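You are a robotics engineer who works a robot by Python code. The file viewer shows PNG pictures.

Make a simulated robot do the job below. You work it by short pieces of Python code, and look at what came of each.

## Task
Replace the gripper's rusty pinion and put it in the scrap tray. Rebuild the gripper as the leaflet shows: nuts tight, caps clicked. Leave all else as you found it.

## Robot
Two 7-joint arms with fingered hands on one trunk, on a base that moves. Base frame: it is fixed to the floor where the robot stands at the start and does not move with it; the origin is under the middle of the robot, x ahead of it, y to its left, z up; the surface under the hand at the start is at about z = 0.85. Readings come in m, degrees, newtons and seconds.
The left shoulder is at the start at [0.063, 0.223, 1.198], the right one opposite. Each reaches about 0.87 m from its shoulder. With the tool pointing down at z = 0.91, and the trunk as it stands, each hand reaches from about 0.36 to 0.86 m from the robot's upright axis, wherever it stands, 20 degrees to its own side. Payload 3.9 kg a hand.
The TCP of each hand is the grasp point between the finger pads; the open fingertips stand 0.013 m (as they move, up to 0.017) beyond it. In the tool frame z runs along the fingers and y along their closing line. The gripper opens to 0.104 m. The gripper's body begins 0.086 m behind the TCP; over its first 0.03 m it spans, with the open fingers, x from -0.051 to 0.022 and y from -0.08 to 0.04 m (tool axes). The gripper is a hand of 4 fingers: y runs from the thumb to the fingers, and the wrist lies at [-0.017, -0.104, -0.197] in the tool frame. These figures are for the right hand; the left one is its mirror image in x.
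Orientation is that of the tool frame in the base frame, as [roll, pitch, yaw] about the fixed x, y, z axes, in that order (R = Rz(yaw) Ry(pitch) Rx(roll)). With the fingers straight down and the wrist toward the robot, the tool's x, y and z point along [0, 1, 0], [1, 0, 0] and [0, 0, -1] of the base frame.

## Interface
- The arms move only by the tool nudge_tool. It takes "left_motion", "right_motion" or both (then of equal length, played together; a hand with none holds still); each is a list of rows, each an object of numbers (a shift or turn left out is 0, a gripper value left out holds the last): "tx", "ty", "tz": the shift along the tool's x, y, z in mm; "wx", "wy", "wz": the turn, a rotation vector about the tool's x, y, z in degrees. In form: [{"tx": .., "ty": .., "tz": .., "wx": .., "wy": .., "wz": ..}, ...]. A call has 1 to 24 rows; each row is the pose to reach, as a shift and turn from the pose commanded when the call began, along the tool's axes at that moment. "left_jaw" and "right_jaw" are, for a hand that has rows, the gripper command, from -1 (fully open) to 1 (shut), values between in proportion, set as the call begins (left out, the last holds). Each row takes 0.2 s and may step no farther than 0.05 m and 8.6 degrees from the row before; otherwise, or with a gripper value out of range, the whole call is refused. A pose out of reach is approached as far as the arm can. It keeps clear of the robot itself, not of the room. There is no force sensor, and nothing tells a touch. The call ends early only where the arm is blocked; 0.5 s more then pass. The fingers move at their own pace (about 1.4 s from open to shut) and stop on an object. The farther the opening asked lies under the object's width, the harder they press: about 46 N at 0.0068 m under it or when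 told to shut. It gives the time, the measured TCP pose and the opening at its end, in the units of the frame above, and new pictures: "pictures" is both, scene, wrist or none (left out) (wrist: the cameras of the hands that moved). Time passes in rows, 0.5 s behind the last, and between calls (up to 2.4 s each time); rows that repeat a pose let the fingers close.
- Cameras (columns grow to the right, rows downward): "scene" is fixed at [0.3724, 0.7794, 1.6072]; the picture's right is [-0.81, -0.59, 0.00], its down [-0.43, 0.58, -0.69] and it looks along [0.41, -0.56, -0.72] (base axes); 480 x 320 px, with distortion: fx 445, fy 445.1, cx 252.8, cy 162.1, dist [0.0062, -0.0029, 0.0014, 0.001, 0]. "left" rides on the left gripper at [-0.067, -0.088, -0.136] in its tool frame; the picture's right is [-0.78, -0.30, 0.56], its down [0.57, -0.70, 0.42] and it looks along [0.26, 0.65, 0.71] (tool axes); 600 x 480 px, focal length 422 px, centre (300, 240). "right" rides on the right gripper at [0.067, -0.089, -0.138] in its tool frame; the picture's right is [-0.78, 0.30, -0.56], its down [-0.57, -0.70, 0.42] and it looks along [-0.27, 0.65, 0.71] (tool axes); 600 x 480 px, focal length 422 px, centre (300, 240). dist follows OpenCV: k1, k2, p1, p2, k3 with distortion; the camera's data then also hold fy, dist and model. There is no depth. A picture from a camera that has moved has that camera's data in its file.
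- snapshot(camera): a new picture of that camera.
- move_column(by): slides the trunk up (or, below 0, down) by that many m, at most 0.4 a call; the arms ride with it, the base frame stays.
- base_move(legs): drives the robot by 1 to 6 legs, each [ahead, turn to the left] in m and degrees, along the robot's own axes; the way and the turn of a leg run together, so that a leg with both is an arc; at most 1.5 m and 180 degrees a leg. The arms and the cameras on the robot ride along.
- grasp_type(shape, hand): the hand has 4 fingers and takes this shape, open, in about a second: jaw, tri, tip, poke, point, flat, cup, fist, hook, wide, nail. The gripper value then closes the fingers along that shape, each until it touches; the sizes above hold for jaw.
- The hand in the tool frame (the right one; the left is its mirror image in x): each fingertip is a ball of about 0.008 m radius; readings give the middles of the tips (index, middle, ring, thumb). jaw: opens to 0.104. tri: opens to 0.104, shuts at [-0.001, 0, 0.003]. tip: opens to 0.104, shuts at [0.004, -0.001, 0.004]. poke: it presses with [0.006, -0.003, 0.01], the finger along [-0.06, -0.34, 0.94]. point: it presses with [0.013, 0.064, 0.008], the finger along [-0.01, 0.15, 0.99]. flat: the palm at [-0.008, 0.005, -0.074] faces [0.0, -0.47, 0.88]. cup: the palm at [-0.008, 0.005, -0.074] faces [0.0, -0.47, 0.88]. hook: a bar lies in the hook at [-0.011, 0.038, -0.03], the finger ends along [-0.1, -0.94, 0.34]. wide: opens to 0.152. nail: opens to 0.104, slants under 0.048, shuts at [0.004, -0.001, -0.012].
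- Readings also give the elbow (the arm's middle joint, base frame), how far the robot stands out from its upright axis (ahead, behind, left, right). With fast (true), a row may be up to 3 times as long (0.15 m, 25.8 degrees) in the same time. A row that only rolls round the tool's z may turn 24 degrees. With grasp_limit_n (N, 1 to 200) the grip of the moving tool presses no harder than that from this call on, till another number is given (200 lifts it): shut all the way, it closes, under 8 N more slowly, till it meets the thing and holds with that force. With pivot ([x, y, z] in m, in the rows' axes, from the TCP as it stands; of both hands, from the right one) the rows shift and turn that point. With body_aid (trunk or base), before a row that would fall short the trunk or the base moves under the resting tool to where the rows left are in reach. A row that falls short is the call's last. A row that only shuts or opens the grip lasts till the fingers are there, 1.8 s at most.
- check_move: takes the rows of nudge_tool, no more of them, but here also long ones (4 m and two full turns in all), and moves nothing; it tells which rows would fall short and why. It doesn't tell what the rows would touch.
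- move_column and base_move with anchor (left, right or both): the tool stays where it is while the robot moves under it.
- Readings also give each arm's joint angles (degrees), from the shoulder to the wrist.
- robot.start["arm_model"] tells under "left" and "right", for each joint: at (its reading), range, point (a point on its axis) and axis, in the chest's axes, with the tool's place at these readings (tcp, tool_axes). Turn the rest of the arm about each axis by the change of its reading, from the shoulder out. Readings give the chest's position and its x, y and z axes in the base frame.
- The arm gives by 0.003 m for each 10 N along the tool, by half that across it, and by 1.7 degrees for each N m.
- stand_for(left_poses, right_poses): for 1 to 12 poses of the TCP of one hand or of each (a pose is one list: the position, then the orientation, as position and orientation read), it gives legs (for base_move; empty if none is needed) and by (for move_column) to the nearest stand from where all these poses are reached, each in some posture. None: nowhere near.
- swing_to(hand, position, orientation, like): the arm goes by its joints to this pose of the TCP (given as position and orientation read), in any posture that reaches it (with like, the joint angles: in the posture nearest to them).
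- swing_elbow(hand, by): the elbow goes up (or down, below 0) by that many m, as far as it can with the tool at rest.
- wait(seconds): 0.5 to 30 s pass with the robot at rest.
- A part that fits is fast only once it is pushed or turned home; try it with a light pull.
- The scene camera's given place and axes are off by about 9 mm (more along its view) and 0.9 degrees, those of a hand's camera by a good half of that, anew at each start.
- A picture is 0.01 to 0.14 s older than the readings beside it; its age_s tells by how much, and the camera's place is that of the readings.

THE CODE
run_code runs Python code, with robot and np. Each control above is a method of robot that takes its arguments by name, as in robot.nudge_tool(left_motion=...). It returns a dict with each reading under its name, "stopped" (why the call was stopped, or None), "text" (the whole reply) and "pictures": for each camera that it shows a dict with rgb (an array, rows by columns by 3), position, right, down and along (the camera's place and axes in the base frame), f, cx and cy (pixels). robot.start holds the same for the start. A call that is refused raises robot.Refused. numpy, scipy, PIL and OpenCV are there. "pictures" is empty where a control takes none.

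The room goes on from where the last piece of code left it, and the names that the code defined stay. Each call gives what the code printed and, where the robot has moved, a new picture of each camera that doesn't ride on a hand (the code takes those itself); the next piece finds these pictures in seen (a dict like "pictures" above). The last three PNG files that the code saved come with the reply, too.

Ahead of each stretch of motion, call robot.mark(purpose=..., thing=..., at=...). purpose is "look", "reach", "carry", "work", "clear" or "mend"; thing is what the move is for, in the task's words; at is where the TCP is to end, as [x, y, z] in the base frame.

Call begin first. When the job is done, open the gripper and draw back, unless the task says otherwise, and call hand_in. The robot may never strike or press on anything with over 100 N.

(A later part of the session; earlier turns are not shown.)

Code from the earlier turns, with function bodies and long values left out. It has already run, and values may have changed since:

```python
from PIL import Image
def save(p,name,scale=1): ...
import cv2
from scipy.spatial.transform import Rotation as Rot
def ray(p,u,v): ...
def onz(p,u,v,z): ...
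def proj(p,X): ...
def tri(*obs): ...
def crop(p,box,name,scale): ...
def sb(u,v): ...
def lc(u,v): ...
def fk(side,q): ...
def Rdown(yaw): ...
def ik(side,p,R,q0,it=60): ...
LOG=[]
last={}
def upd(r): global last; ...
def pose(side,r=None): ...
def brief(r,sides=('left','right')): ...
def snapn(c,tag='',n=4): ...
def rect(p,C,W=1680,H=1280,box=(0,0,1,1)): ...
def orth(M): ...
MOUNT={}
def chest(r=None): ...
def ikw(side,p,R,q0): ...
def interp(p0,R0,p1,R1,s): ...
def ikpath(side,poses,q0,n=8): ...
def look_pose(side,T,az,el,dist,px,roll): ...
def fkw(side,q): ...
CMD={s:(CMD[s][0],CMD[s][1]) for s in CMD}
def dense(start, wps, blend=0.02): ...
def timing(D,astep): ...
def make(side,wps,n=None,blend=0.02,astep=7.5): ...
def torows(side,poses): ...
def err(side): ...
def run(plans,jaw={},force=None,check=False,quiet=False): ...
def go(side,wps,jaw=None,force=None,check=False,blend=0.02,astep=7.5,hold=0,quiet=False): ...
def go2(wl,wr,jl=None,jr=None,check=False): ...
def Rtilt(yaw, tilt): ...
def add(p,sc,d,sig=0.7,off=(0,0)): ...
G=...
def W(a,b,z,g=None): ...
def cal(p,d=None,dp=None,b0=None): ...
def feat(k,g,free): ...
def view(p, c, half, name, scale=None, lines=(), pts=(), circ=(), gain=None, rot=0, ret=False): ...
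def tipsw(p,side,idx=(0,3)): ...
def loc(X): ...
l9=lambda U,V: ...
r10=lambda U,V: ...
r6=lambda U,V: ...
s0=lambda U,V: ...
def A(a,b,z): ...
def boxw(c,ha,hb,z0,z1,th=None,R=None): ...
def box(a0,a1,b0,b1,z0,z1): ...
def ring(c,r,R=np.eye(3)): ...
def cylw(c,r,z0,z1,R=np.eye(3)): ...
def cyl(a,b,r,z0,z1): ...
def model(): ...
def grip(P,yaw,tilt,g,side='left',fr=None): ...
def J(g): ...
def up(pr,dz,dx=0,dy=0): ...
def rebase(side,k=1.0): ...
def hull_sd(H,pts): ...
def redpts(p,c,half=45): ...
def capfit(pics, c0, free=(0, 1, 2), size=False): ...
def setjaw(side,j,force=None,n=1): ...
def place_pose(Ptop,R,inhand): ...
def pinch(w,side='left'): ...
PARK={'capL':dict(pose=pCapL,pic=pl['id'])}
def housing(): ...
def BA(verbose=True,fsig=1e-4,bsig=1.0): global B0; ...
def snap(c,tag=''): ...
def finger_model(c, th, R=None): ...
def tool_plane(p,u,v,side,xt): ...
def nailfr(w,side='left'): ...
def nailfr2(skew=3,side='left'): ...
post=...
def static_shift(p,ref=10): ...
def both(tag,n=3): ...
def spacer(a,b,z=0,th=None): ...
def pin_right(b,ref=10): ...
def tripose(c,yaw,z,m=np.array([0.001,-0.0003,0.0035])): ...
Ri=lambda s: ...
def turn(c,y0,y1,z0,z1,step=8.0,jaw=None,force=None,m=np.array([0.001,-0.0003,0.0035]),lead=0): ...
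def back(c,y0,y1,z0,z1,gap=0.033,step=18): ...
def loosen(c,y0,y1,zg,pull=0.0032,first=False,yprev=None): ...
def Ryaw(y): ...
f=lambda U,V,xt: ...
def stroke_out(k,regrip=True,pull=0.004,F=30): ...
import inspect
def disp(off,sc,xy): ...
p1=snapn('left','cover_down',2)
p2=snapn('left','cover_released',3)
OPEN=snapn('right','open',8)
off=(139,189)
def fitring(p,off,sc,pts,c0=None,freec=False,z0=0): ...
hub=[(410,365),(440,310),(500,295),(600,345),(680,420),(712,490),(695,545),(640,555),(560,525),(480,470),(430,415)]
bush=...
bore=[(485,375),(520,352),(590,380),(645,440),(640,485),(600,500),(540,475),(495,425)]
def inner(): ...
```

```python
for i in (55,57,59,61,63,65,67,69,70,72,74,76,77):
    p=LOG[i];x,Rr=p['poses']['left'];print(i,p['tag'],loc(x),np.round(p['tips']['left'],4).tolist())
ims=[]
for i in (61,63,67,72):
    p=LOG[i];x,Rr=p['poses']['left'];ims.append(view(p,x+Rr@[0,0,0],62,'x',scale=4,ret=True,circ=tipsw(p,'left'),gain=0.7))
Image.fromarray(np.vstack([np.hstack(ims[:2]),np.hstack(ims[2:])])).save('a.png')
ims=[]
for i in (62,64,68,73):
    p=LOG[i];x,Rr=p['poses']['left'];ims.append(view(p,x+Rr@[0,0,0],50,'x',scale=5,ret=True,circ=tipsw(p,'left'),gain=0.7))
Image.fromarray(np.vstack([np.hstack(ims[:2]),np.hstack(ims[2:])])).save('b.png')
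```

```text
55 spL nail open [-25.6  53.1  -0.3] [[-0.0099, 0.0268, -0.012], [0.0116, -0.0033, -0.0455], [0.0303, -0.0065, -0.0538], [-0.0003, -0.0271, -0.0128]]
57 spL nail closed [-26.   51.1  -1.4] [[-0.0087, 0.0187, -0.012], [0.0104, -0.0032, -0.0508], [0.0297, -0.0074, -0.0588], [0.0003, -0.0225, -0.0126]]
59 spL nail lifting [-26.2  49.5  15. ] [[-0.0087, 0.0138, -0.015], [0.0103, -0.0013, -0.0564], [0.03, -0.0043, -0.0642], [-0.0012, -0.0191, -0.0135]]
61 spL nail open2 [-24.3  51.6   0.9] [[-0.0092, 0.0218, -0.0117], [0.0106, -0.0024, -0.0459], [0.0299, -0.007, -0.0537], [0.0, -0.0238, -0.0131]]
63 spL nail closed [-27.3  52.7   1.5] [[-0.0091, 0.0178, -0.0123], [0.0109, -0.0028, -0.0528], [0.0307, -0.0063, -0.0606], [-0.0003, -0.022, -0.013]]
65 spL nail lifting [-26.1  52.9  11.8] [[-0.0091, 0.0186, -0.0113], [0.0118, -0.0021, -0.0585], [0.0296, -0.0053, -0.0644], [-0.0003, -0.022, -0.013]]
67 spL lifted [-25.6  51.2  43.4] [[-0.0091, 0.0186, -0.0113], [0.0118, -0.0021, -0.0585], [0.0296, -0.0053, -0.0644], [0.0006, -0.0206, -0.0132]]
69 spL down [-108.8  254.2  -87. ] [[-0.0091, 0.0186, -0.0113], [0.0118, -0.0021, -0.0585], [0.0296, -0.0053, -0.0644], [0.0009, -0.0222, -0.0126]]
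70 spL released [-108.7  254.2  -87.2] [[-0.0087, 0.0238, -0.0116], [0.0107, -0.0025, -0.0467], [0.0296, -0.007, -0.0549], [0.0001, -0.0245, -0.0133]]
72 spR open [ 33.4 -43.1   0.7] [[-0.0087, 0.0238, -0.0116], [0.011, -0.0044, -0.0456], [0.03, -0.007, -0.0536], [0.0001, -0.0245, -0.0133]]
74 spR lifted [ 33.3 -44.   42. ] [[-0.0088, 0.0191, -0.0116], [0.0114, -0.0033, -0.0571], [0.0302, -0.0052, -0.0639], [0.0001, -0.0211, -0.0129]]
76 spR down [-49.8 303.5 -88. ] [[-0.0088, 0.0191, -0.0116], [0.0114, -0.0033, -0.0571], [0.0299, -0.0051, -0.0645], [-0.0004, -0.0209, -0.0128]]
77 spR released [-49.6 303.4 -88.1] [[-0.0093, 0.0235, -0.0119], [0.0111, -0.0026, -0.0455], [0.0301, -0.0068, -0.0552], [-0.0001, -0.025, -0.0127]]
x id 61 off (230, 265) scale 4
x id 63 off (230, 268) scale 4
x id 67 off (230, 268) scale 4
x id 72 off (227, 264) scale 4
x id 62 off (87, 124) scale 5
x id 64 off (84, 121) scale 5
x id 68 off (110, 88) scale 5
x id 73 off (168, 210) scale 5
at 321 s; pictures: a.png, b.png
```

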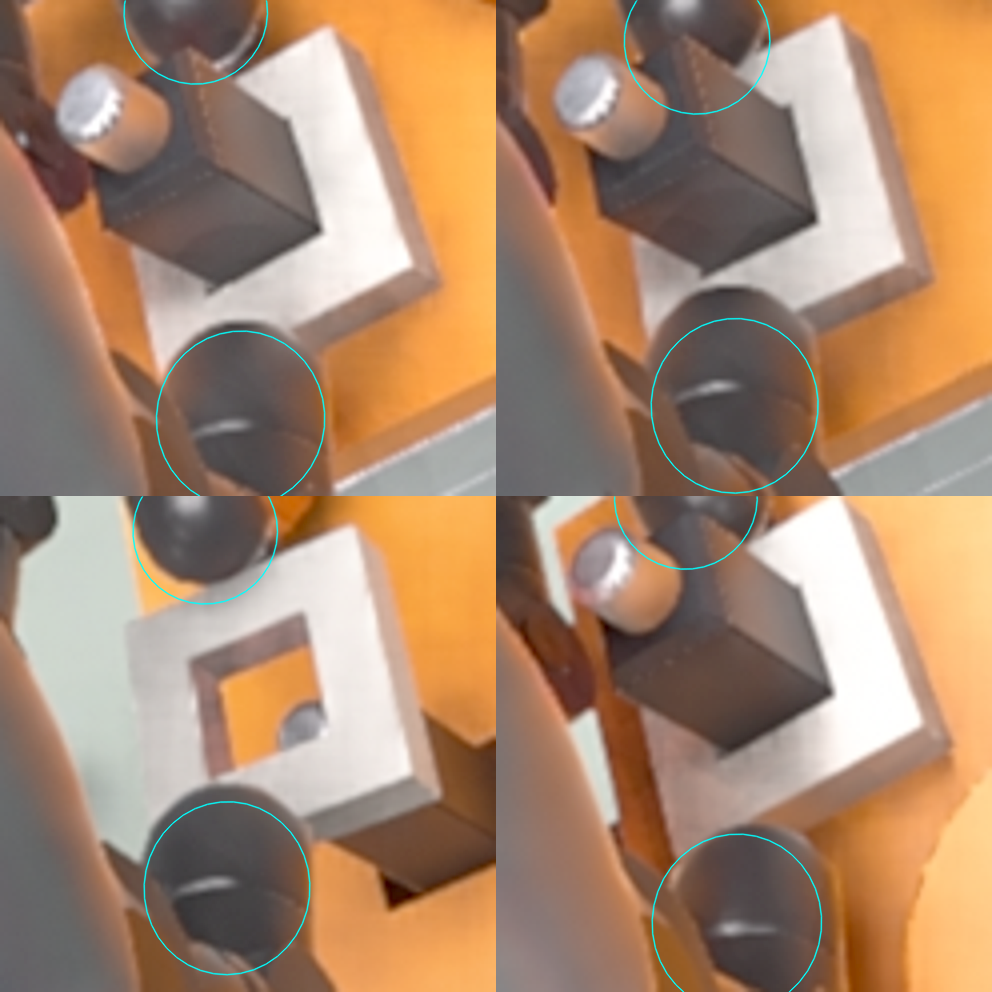

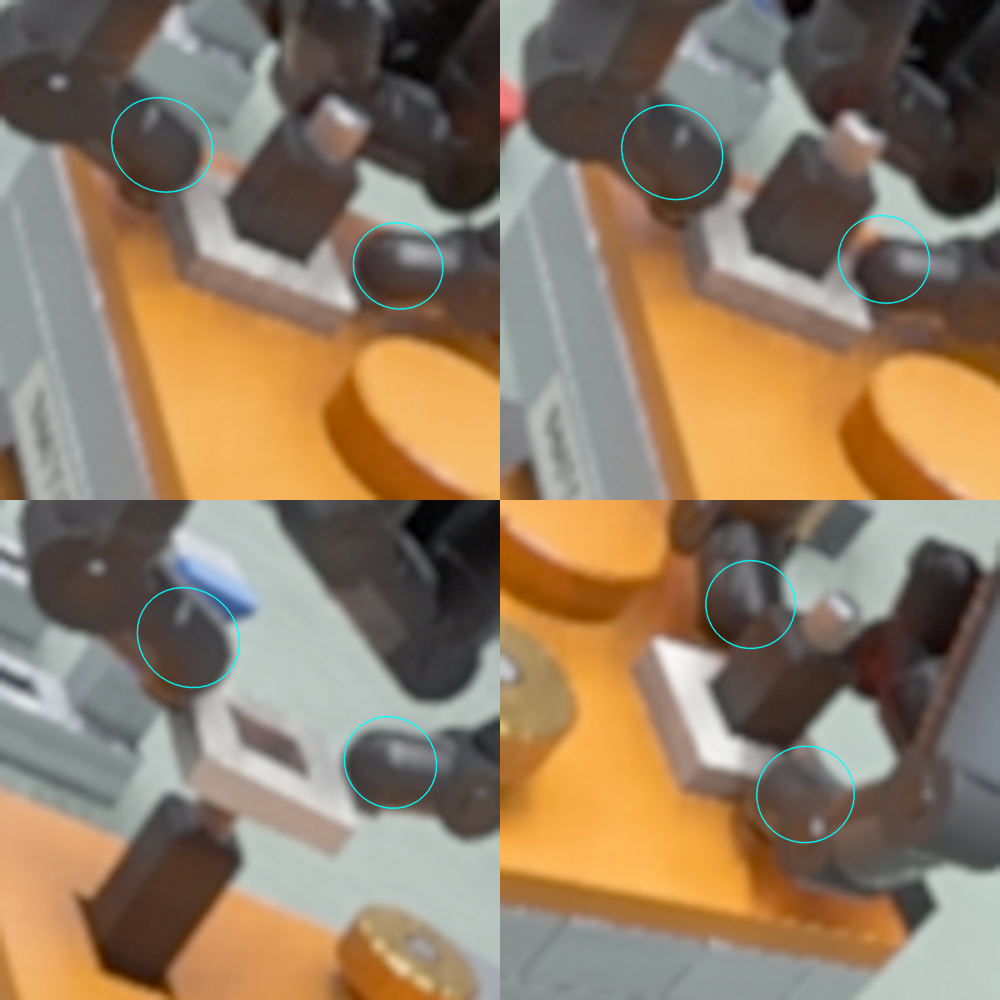

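```python
gB=grip(A(0,0,-4.5),90+G['th'],-3,0,fr=nailfr2())
c0=CMD['left']
pre=up(gB,0.075)
wps=[(*up(c0,0.04),0.015,0.01),(np.array([0.635,0.80,0.99]),c0[1],0.04),(np.array([0.69,0.58,1.025]),gB[1],0.045),(*pre,0.035)]
r=go('left',wps,check=True,blend=0.04)
robot.mark(purpose='reach',thing='bush',at=gB[0].tolist())
go('left',wps,blend=0.04)
upd(robot.grasp_type(shape='nail',hand='left'))
pl,pr=both('bush above',4)
def inner():
    return [ring(A(0,0,0.5),16.5),ring(A(0,0,-9.5),16.5),ring(A(0,0,2.8),10),ring(A(0,0,2.8),5.3)]
view(pl,A(0,0,-4),100,'a.png',scale=5,gain=0.8,lines=inner())
view(pl,(300,240),(300,240),'b.png',scale=2)
```

```text
[16] every row is in reach
left fingertips at the last pose, as now bent (base frame): [[0.743, 0.414, 1.005], [0.743, 0.435, 1.004], [0.703, 0.455, 1.062], [0.68, 0.421, 1.005]]
t 324.6 left [0.7125, 0.4228, 1.0082] [-179.9, 2.8, 92.4] gap 0.0481 err mm [ 1.2  1.4 -0.3] deg [ 0.2 -0.   0. ] q [93, 87, -103, 131, 53, -52, 83]
a.png id 154 off (267, 263) scale 5
b.png id 154 off (0, 0) scale 2
at 326 s; pictures: scene, a.png, b.png
```

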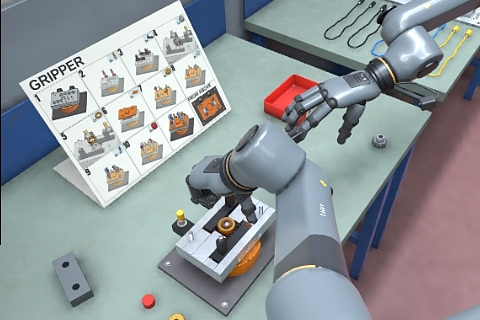

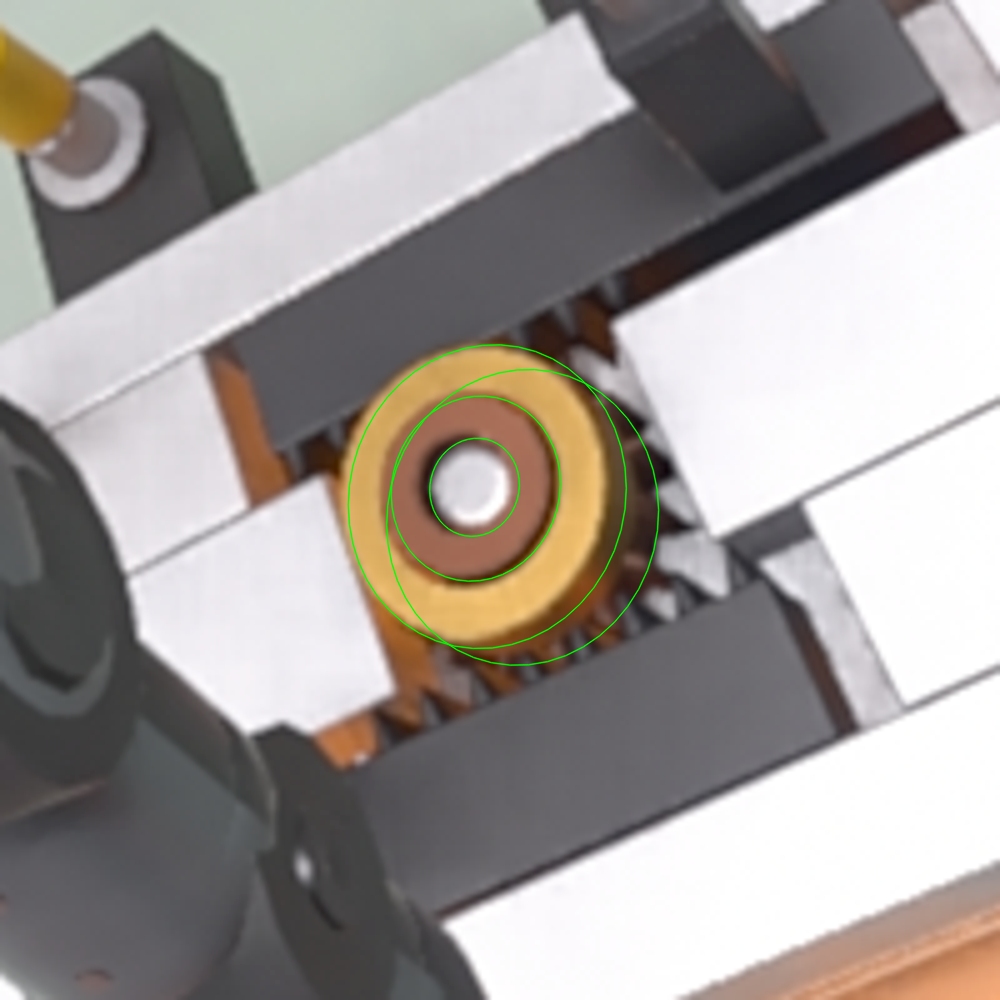

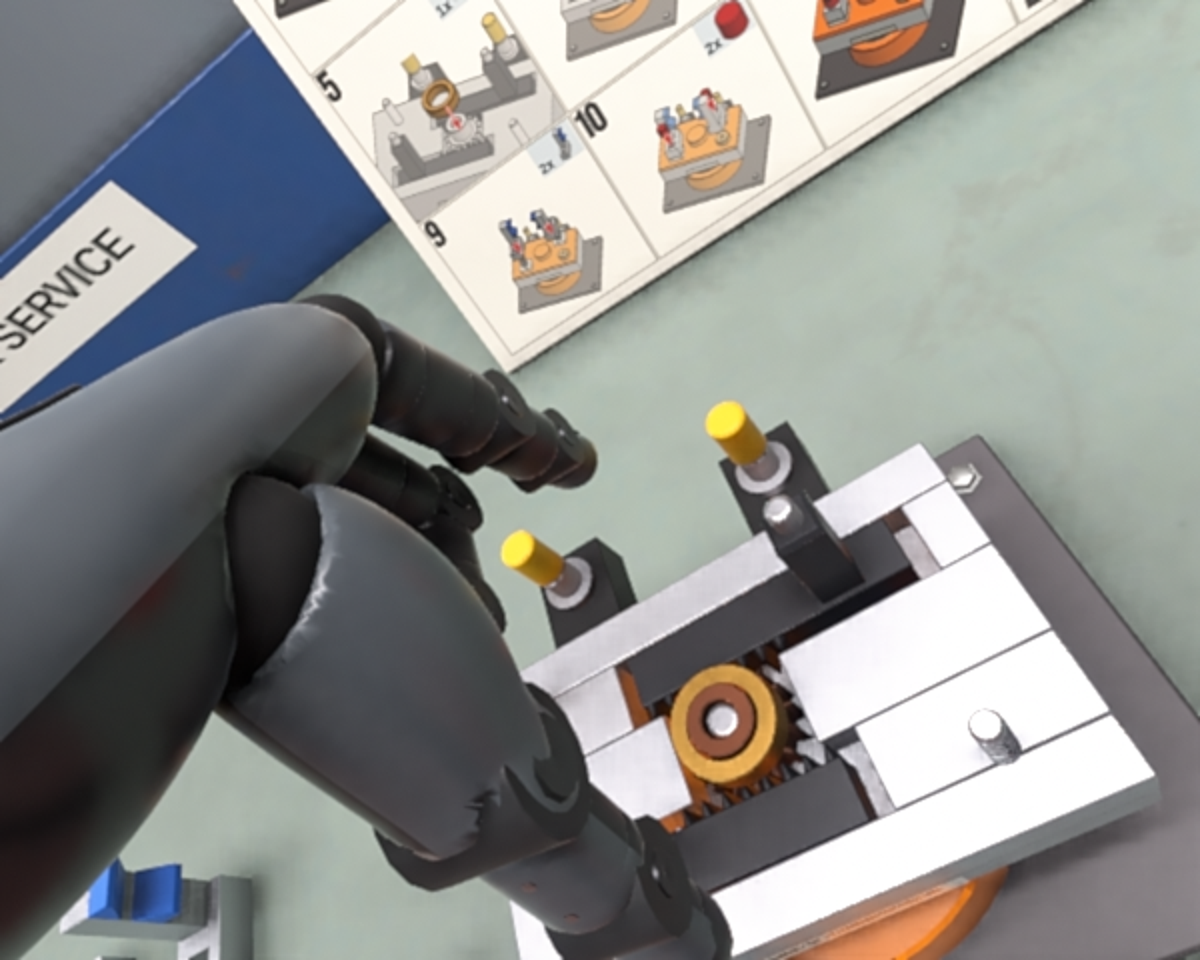

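```python
gB1=up(gB,0,-0.0008,-0.0006)
robot.mark(purpose='reach',thing='bush',at=gB1[0].tolist())
go('left',[(*up(gB1,0.045),0.008),(*up(gB1,0.012),0.008),(*gB1,0.005)],jaw=J(0.036),blend=0.003)
pl,pr=both('bush open',4)
print(last['left_fingertips'],[loc(t[0]) for t in tipsw(pl,'left')])
view(pl,A(0,0,-4),100,'a.png',scale=5,gain=0.8,lines=inner(),circ=tipsw(pl,'left'))
view(pr,A(0,0,0),64,'b.png',scale=8,gain=0.7,lines=inner(),circ=tipsw(pl,'left'))
```

```text
t 328.6 left [0.7112, 0.4215, 0.9328] [-179.8, 2.8, 92.3] gap 0.0362 err mm [ 0.7  0.7 -0.7] deg [ 0.2  0.1 -0.1] q [83, 81, -106, 126, 38, -47, 92]
[[-0.0088, 0.0233, -0.0117], [0.0114, -0.0039, -0.0463], [0.0297, -0.007, -0.0538], [-0.0014, -0.0271, -0.0133]] [array([23.9, -2.7,  4.1]), array([-26.8,   2.2,   5.6])]
a.png id 156 off (193, 222) scale 5
b.png id 157 off (109, 154) scale 8
at 329 s; pictures: scene, a.png, b.png
```

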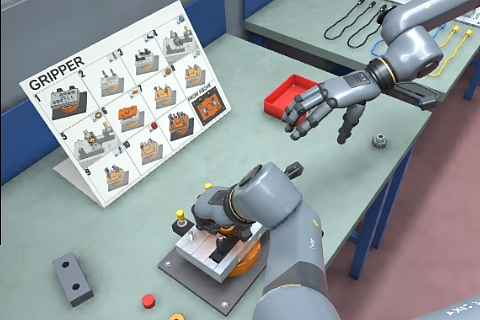

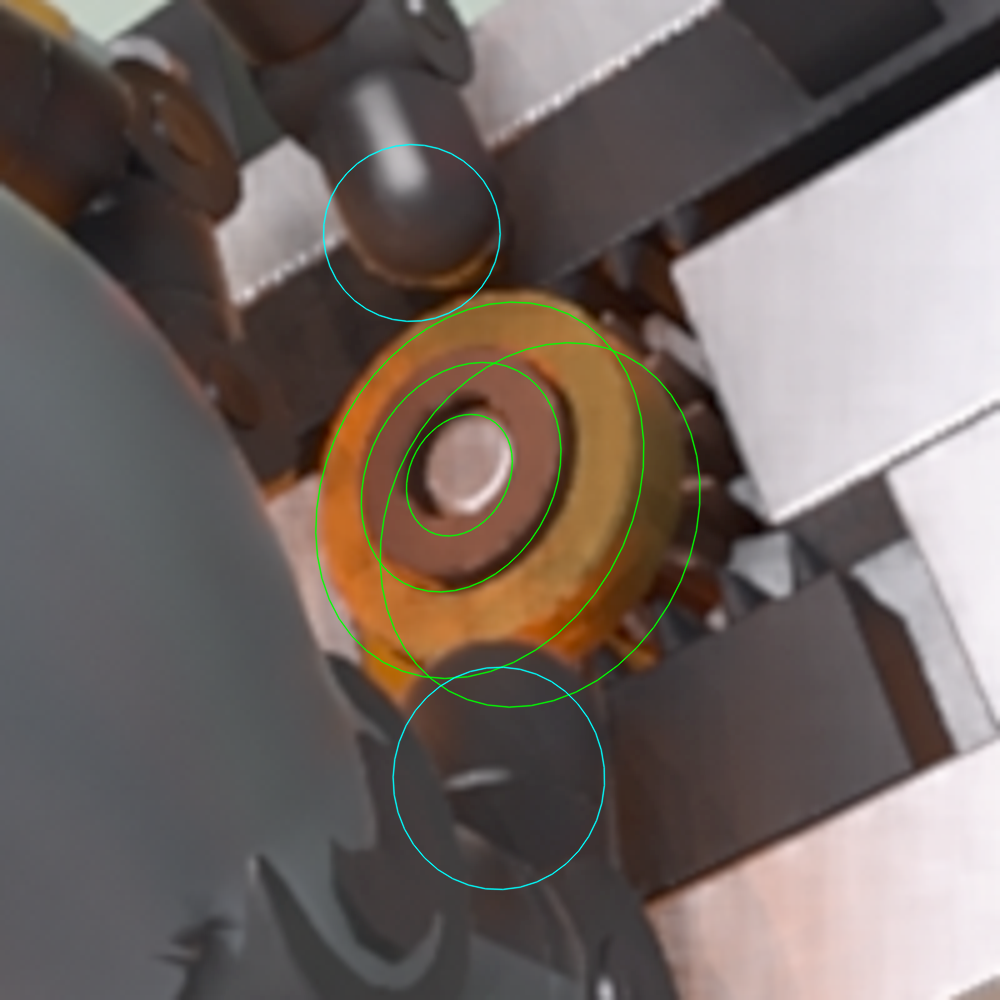

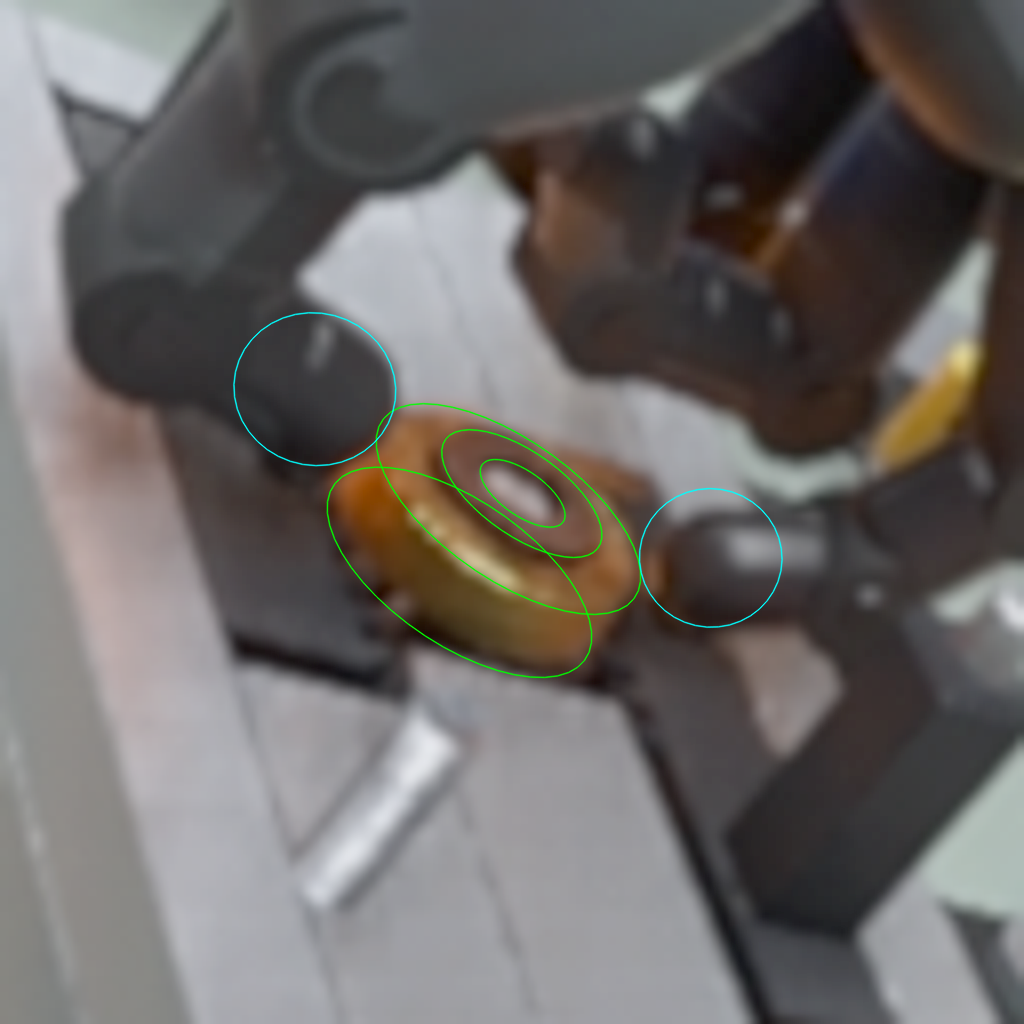

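```python
setjaw('left',1,force=10,n=3)
p0=snapn('left','bush closed',2)
robot.mark(purpose='carry',thing='bush',at=up(gB1,0.02)[0].tolist())
go('left',[(*up(gB1,0.008),0.003)])
pl,pr=both('bush lifting',3)
print(last['left_fingertips'],[loc(t[0]) for t in tipsw(pl,'left')])
x=pose('left')[0]
a=view(p0,p0['poses']['left'][0],80,'a.png',scale=4,gain=0.8,circ=tipsw(p0,'left'),ret=True)
b=view(pl,x,80,'a.png',scale=4,gain=0.8,circ=tipsw(pl,'left'),ret=True)
Image.fromarray(np.hstack([a,b])).save('a.png')
view(pr,A(0,0,0),64,'b.png',scale=8,gain=0.7,lines=inner())
```

```text
t 330.3 left [0.7104, 0.4215, 0.9344] [-179.8, 2.9, 92.3] gap 0.0257 err mm [-0.1  0.7  0.9] deg [ 0.1  0.  -0.1] q [83, 81, -106, 126, 38, -47, 92]
  tips [-0.009, 0.0187, -0.0116] [0.0001, -0.0224, -0.013]
t 331.2 left [0.7101, 0.4216, 0.9406] [-179.7, 2.9, 92.3] gap 0.0255 err mm [-0.4  0.8 -0.9] deg [ 0.1  0.1 -0.1] q [84, 82, -106, 127, 39, -48, 91]
[[-0.009, 0.0187, -0.0116], [0.0108, -0.0019, -0.0567], [0.03, -0.0054, -0.0637], [0.0001, -0.0224, -0.013]] [array([18.2, -3. , 11.9]), array([-23.3,   4.1,  13. ])]
a.png id 158 off (211, 250) scale 4
a.png id 159 off (208, 250) scale 4
b.png id 160 off (109, 154) scale 8
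at 331 s; pictures: scene, a.png, b.png
```

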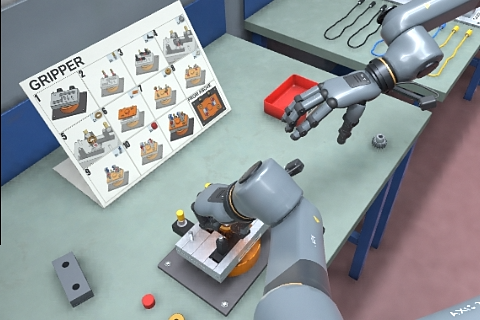

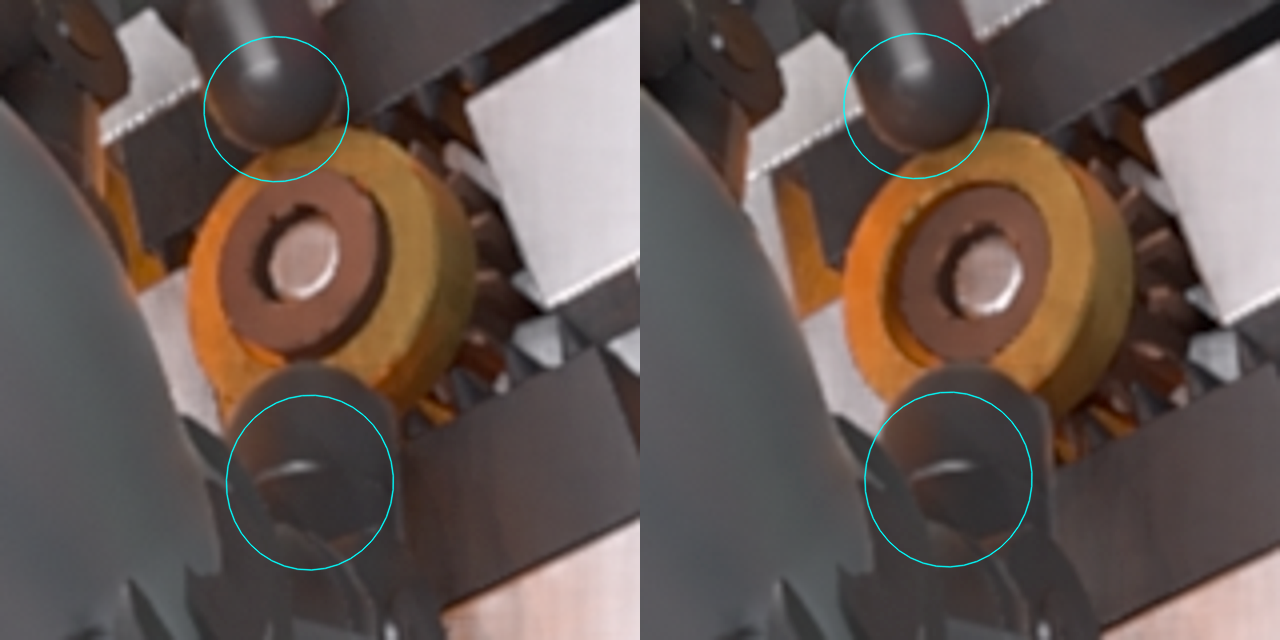

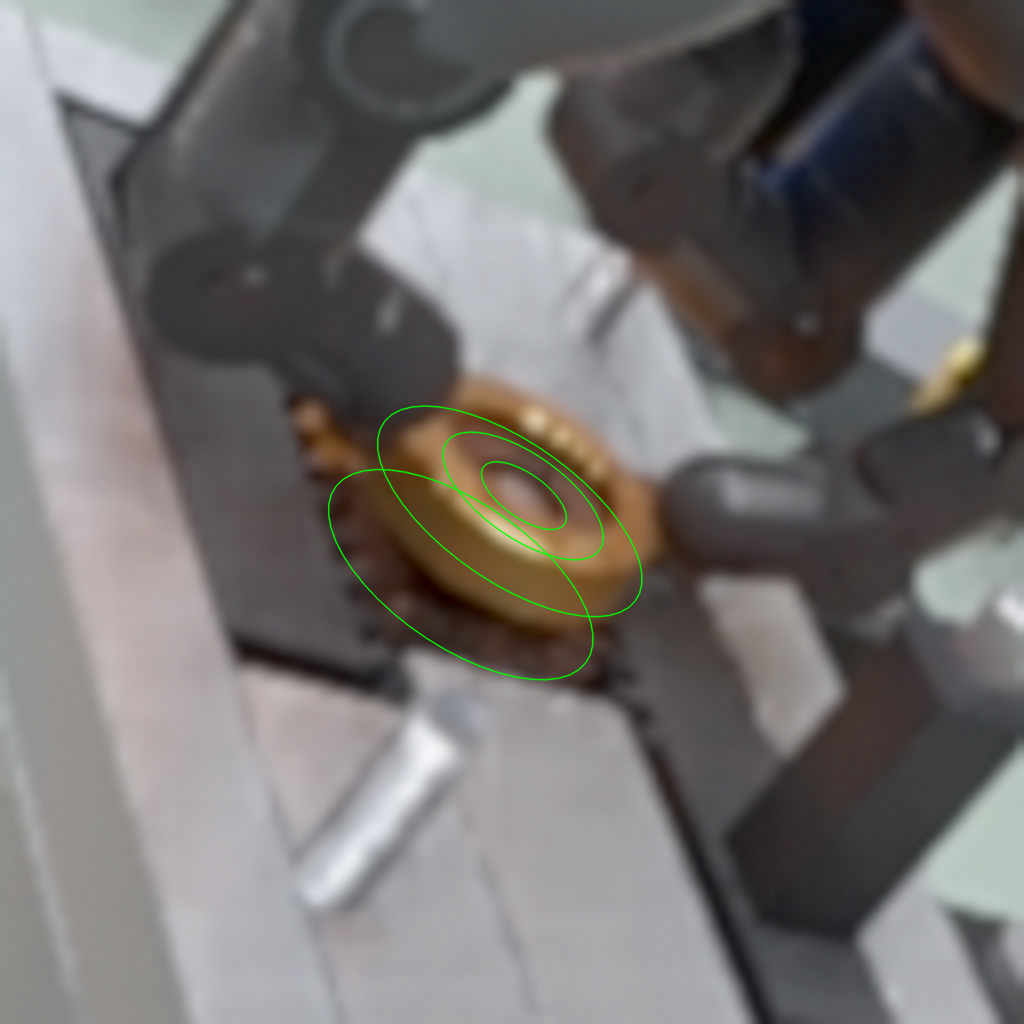

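```python
BUSH_REF=(p0,pl,gB1)
robot.mark(purpose='carry',thing='bush',at=up(gB1,0.07)[0].tolist())
go('left',[(*up(gB1,0.018),0.004),(*up(gB1,0.07),0.012)],blend=0.002)
pl,pr=both('bush up',8)
print(last['left_fingertips'])
view(pl,(300,240),(300,240),'c.png',scale=2)
view(pl,A(0,0,-10),62,'a.png',scale=8,gain=0.6)
view(pr,A(0,0,20),80,'b.png',scale=6,gain=0.7)
```

```text
t 333.1 left [0.7108, 0.4221, 1.0032] [-179.8, 2.9, 92.3] gap 0.0254 err mm [ 0.3  1.3 -0.3] deg [ 0.1  0.  -0.1] q [90, 86, -102, 130, 51, -52, 83]
[[-0.009, 0.0187, -0.0116], [0.0108, -0.0019, -0.0567], [0.03, -0.0054, -0.0637], [0.0001, -0.0224, -0.013]]
c.png id 161 off (0, 0) scale 2
a.png id 161 off (304, 298) scale 8
b.png id 162 off (105, 122) scale 6
at 333 s; pictures: scene, c.png, a.png, b.png
```

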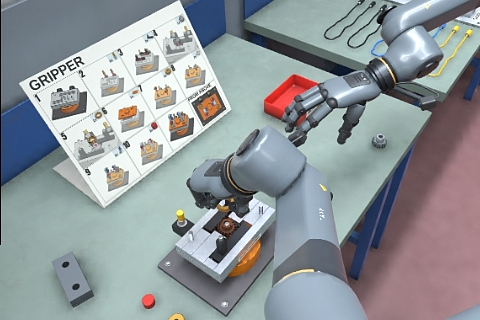

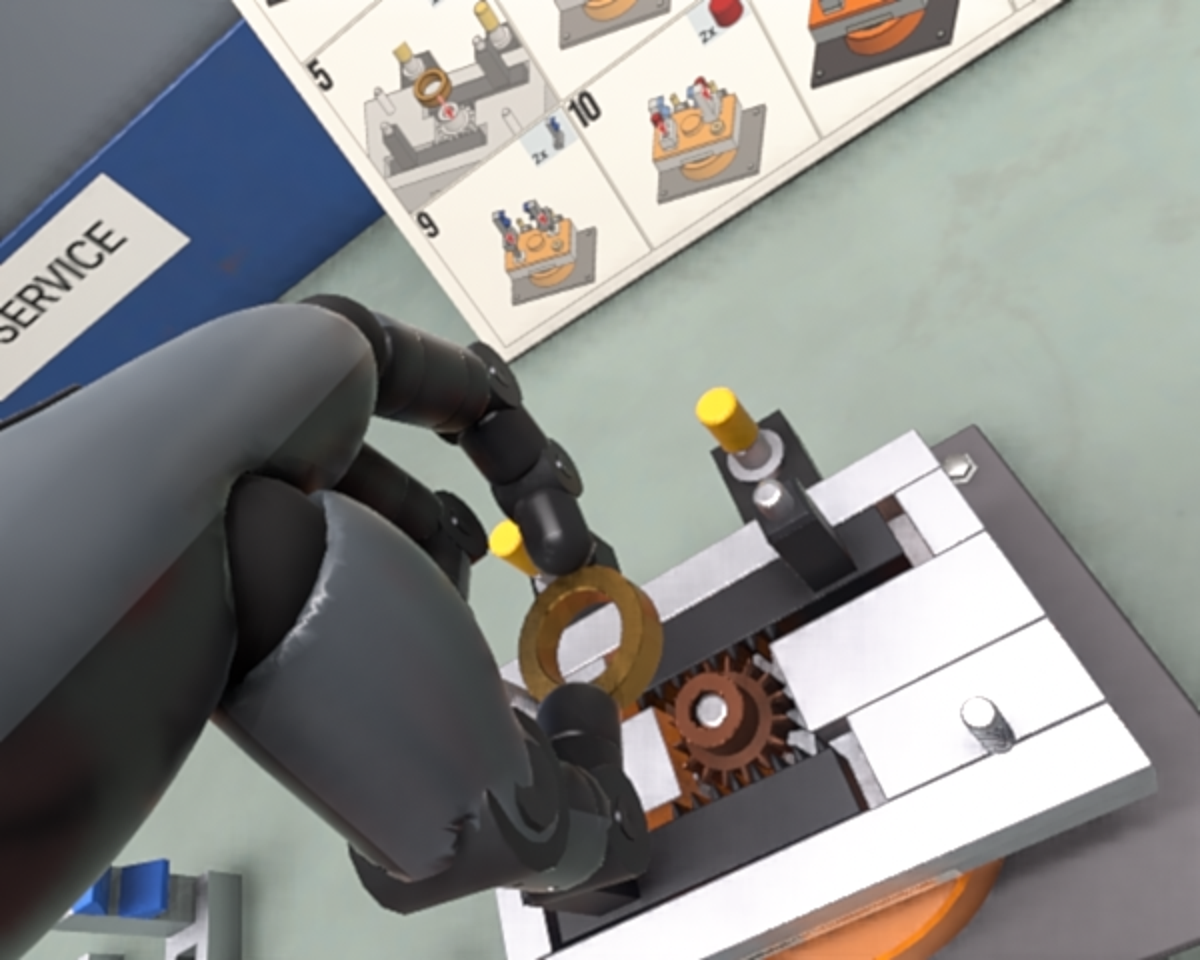

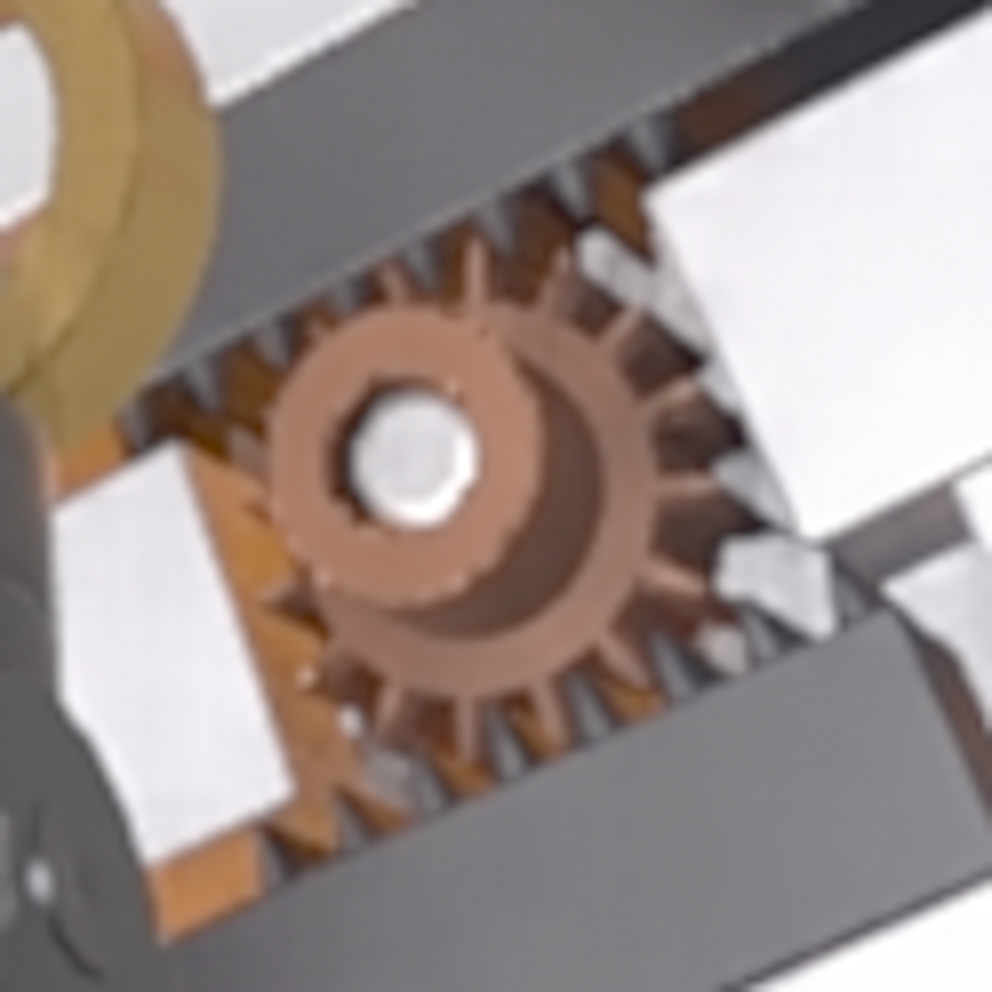

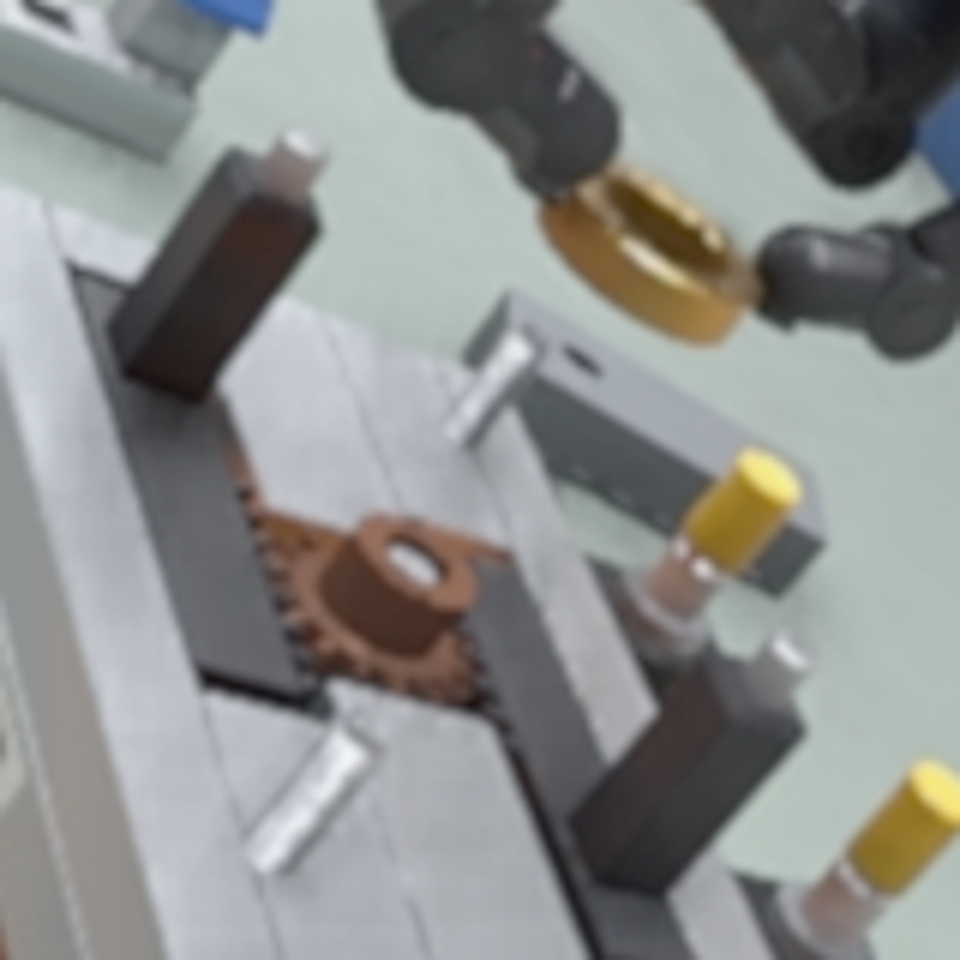

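```python
OLD=(pl,pr)
def topview(p,c,z,half,name=None,ppm=14,gain=0.6,Rw=None,grid=True):
    # up = +a (x), left = +b (y)
    q=cal(p);n=int(2*half*ppm);u=(np.arange(n)+.5)/ppm-half
    Bm,Am=np.meshgrid(-u,-u)
    Rw=Rot.from_euler('z',G['th'],degrees=True).as_matrix() if Rw is None else Rw
    X=np.array([c[0],c[1],z])+np.c_[Am.ravel(),Bm.ravel(),0*Am.ravel()]@Rw.T/1000
    uv=proj(q,X)
    im=cv2.remap(p['rgb'],(uv[0].reshape(n,n)-.5).astype(np.float32),(uv[1].reshape(n,n)-.5).astype(np.float32),cv2.INTER_CUBIC)
    im=(255*(im/255.)**gain).astype(np.uint8)
    if grid:
        for k in range(-int(half//10)*10,int(half)+1,10):
            s=int((half-k)*ppm)
            for t in range(-int(half//10)*10,int(half)+1,10):
                cv2.drawMarker(im,(s,int((half-t)*ppm)),(0,255,0) if (k or t) else (255,0,255),cv2.MARKER_CROSS,10,1)
    if name: Image.fromarray(im).save(name)
    return im
topview(pl,A(0,0,0),A(0,0,-9.5)[2],35,'a.png');
o=(304,298)
hub=[(268,470),(290,380),(350,320),(420,302),(500,335),(545,420),(530,510),(470,580),(390,608),(310,575)]
print(fitring(pl,o,8,hub,freec=True,z0=2.8))
root=[(500,305),(590,345),(650,430),(657,500),(635,590),(570,665),(470,698),(380,680),(325,635)]
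for z in (-8.5,-9.5,-10.5): print(z,fitring(pl,o,8,root,freec=True,z0=z))
sh=[(350,460),(375,405),(425,390),(470,420),(478,470),(450,515),(410,527),(365,505)]
for z in (0,1,2): print(z,fitring(pl,o,8,sh,freec=True,z0=z))
```

```text
(array([ 0.  , 10.26,  0.77,  1.15]), array([-0.1, -0. , -0. , -0. , -0. ,  0.1, -0. , -0.2,  0.1,  0.1]))
-8.5 (array([ 0.  , 13.85,  0.45,  1.47]), array([-0.1, -0.2,  0.2,  0.1,  0.1, -0.1, -0.3, -0. ,  0.3]))
-9.5 (array([ 0.  , 13.91,  0.86,  1.77]), array([-0.1, -0.2,  0.2,  0.1,  0.1, -0.1, -0.3, -0. ,  0.3]))
-10.5 (array([ 0.  , 13.97,  1.27,  2.07]), array([-0.1, -0.2,  0.2,  0.1,  0.1, -0.1, -0.3, -0. ,  0.3]))
0 (array([0.  , 4.77, 1.21, 1.45]), array([ 0.1,  0.1, -0.1, -0. ,  0.1,  0.1, -0.1, -0.1]))
1 (array([0.  , 4.75, 0.78, 1.13]), array([ 0.1,  0.1, -0.1, -0. ,  0.1,  0.1, -0.1, -0.1]))
2 (array([0.  , 4.73, 0.34, 0.82]), array([ 0.1,  0.1, -0.1, -0. ,  0.1,  0.1, -0.1, -0.1]))
at 333 s; pictures: a.png
```

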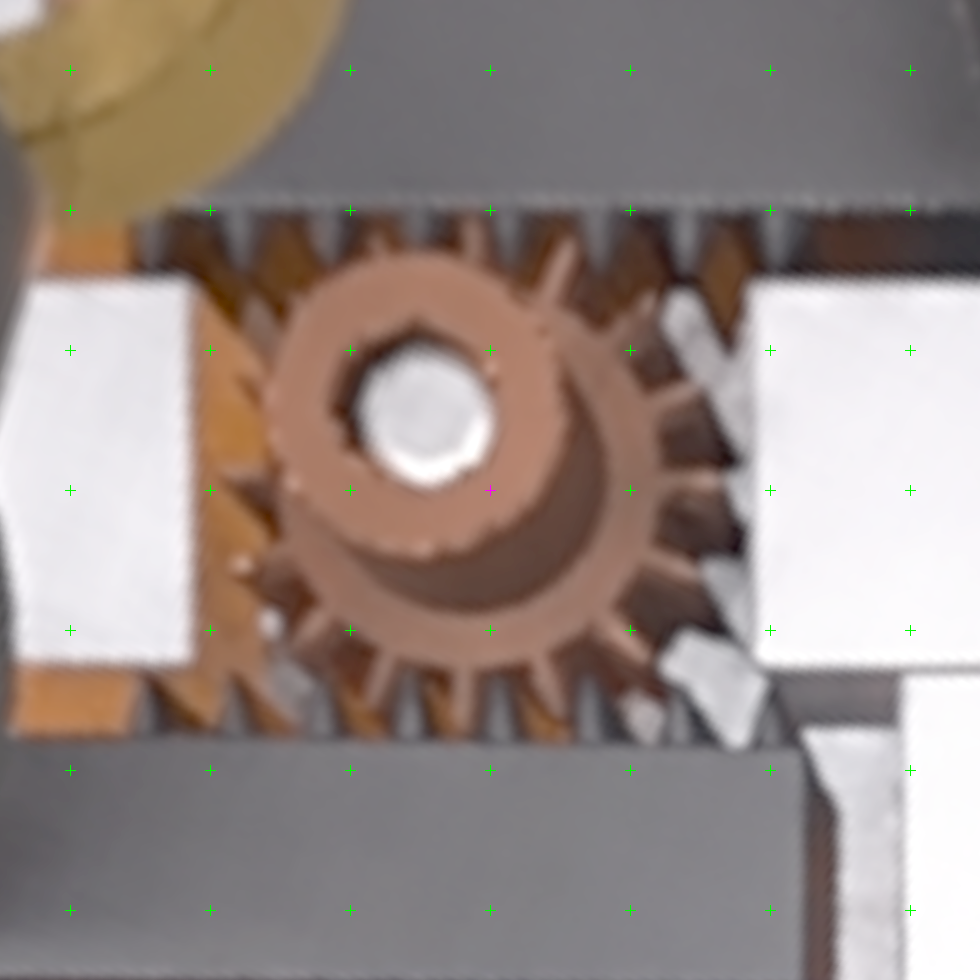

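```python
T=A(0,0,0)
def campose(side,P):
    tm,Rm=MOUNT[side];return P[0]+P[1]@tm,P[1]@Rm
def pix(side,P,X):
    c,Rc=campose(side,P);d=Rc.T@(X-c);return (300+422.5*d[0]/d[2],240+422.5*d[1]/d[2]),np.linalg.norm(d)
print(cal(OLD[1])['position'])
for yaw,pos in [(20,(0.80,0.585,1.0)),(30,(0.795,0.60,1.0)),(35,(0.78,0.60,1.0))]:
    P=(np.array(pos),Rtilt(yaw,-3));c,_=campose('left',P);d=T-c
    print(yaw,pix('left',P,T),c,np.degrees(np.arctan2(d[1],d[0])),np.degrees(np.arctan2(-d[2],np.hypot(*d[:2]))))
LOBS=(np.array([0.79,0.595,1.0]),Rtilt(28,-3))
go('left',[(np.array([0.73,0.47,1.02]),Rtilt(80,-3),0.03),(*LOBS,0.03)],check=True,blend=0.03)
sc=snapn('scene','tray',6)
view(sc,(330,115),(75,50),'a.png',scale=7)
for p in LOG[:12]: print(p['id'],p['cam'],p['tag'])
```

```text
[0.505  0.1364 1.1225]
20 ((np.float64(467.68520338535825), np.float64(71.22248149501866)), np.float64(0.3026991589420227)) [0.7151 0.6463 1.1384] -91.02919048683876 40.778193294365344
30 ((np.float64(512.6252729488538), np.float64(54.515041866816034)), np.float64(0.30233278759211113)) [0.7007 0.6457 1.1384] -87.43349531242782 40.83810620983468
35 ((np.float64(514.8016863615082), np.float64(61.94387197861428)), np.float64(0.2972698262287893)) [0.6821 0.6373 1.1384] -82.52967362704997 41.687024403591984
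[10] every row is in reach
left fingertips at the last pose, as now bent (base frame): [[0.791, 0.576, 1.012], [0.801, 0.605, 1.056], [0.817, 0.616, 1.062], [0.78, 0.616, 1.013]]
a.png id 163 off (255, 65) scale 7
0 scene start
1 left start
2 right start
3 scene afterbase
4 left afterbase
5 right afterbase
6 right afterbase
7 left tipshape
8 scene precapL
9 left precapL
10 right precapL
11 left capL open
at 333 s; pictures: scene, a.png
```

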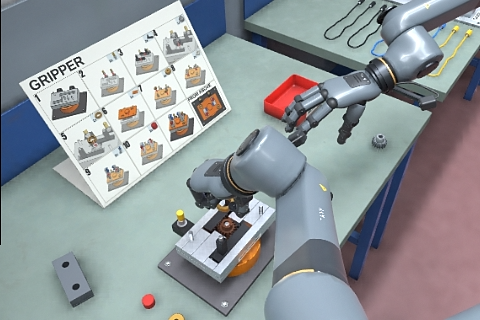

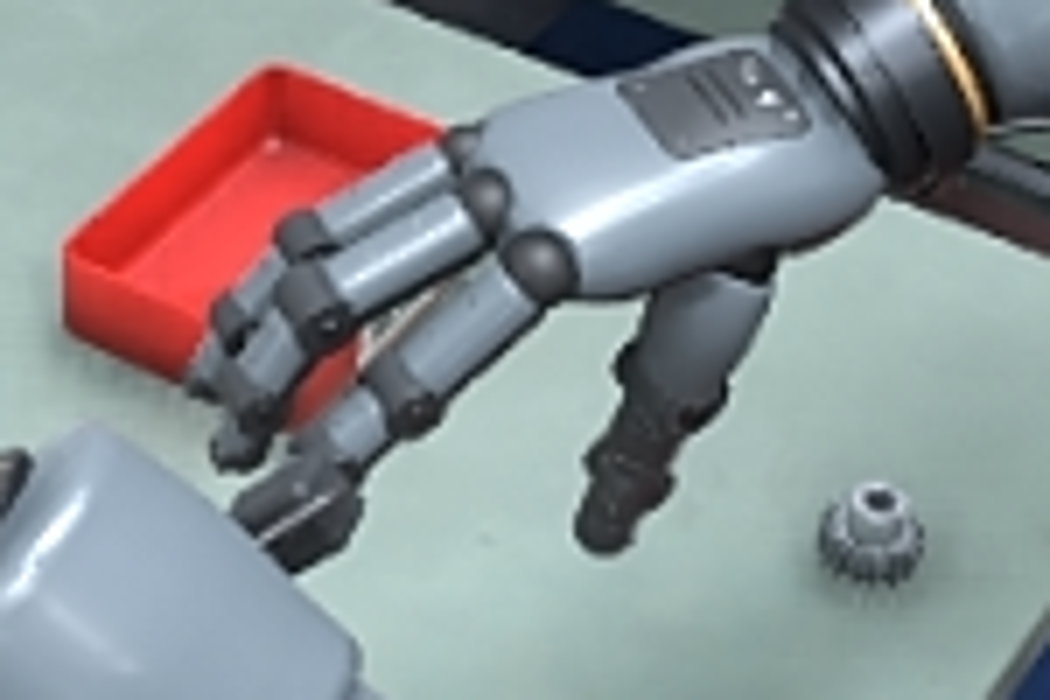

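```python
LOBS=(np.array([0.797,0.592,1.0]),Rtilt(24,-3))
robot.mark(purpose='carry',thing='bush',at=LOBS[0].tolist())
go('left',[(np.array([0.735,0.48,1.018]),Rtilt(72,-3),0.025),(*LOBS,0.025)],blend=0.03)
LREF=snapn('left','lobs',8);RLAST=snapn('right','open',8);pin_right(RLAST)
print(last['left_fingertips'])
view(LREF,(300,240),(300,240),'a.png',scale=2)
view(LOG[3],(330,115),(75,50),'b.png',scale=7)
Image.fromarray(np.hstack([LOG[2]['rgb'],LOG[5]['rgb']])).save('c.png')
```

```text
t 335.8 left [0.7989, 0.5933, 0.9988] [179.9, 3.0, 24.1] gap 0.025 err mm [ 1.9  1.3 -1.2] deg [-0.1 -0.   0.1] q [80, 70, -83, 59, 138, -71, -68]
observer shift [ 0.5187 -0.1683] 0.9864928529476743
[[-0.009, 0.0187, -0.0116], [0.0108, -0.0019, -0.0567], [0.03, -0.0054, -0.0637], [-0.0008, -0.0216, -0.0126]]
a.png id 164 off (0, 0) scale 2
b.png id 3 off (255, 65) scale 7
at 336 s; pictures: scene, a.png, b.png, c.png
```

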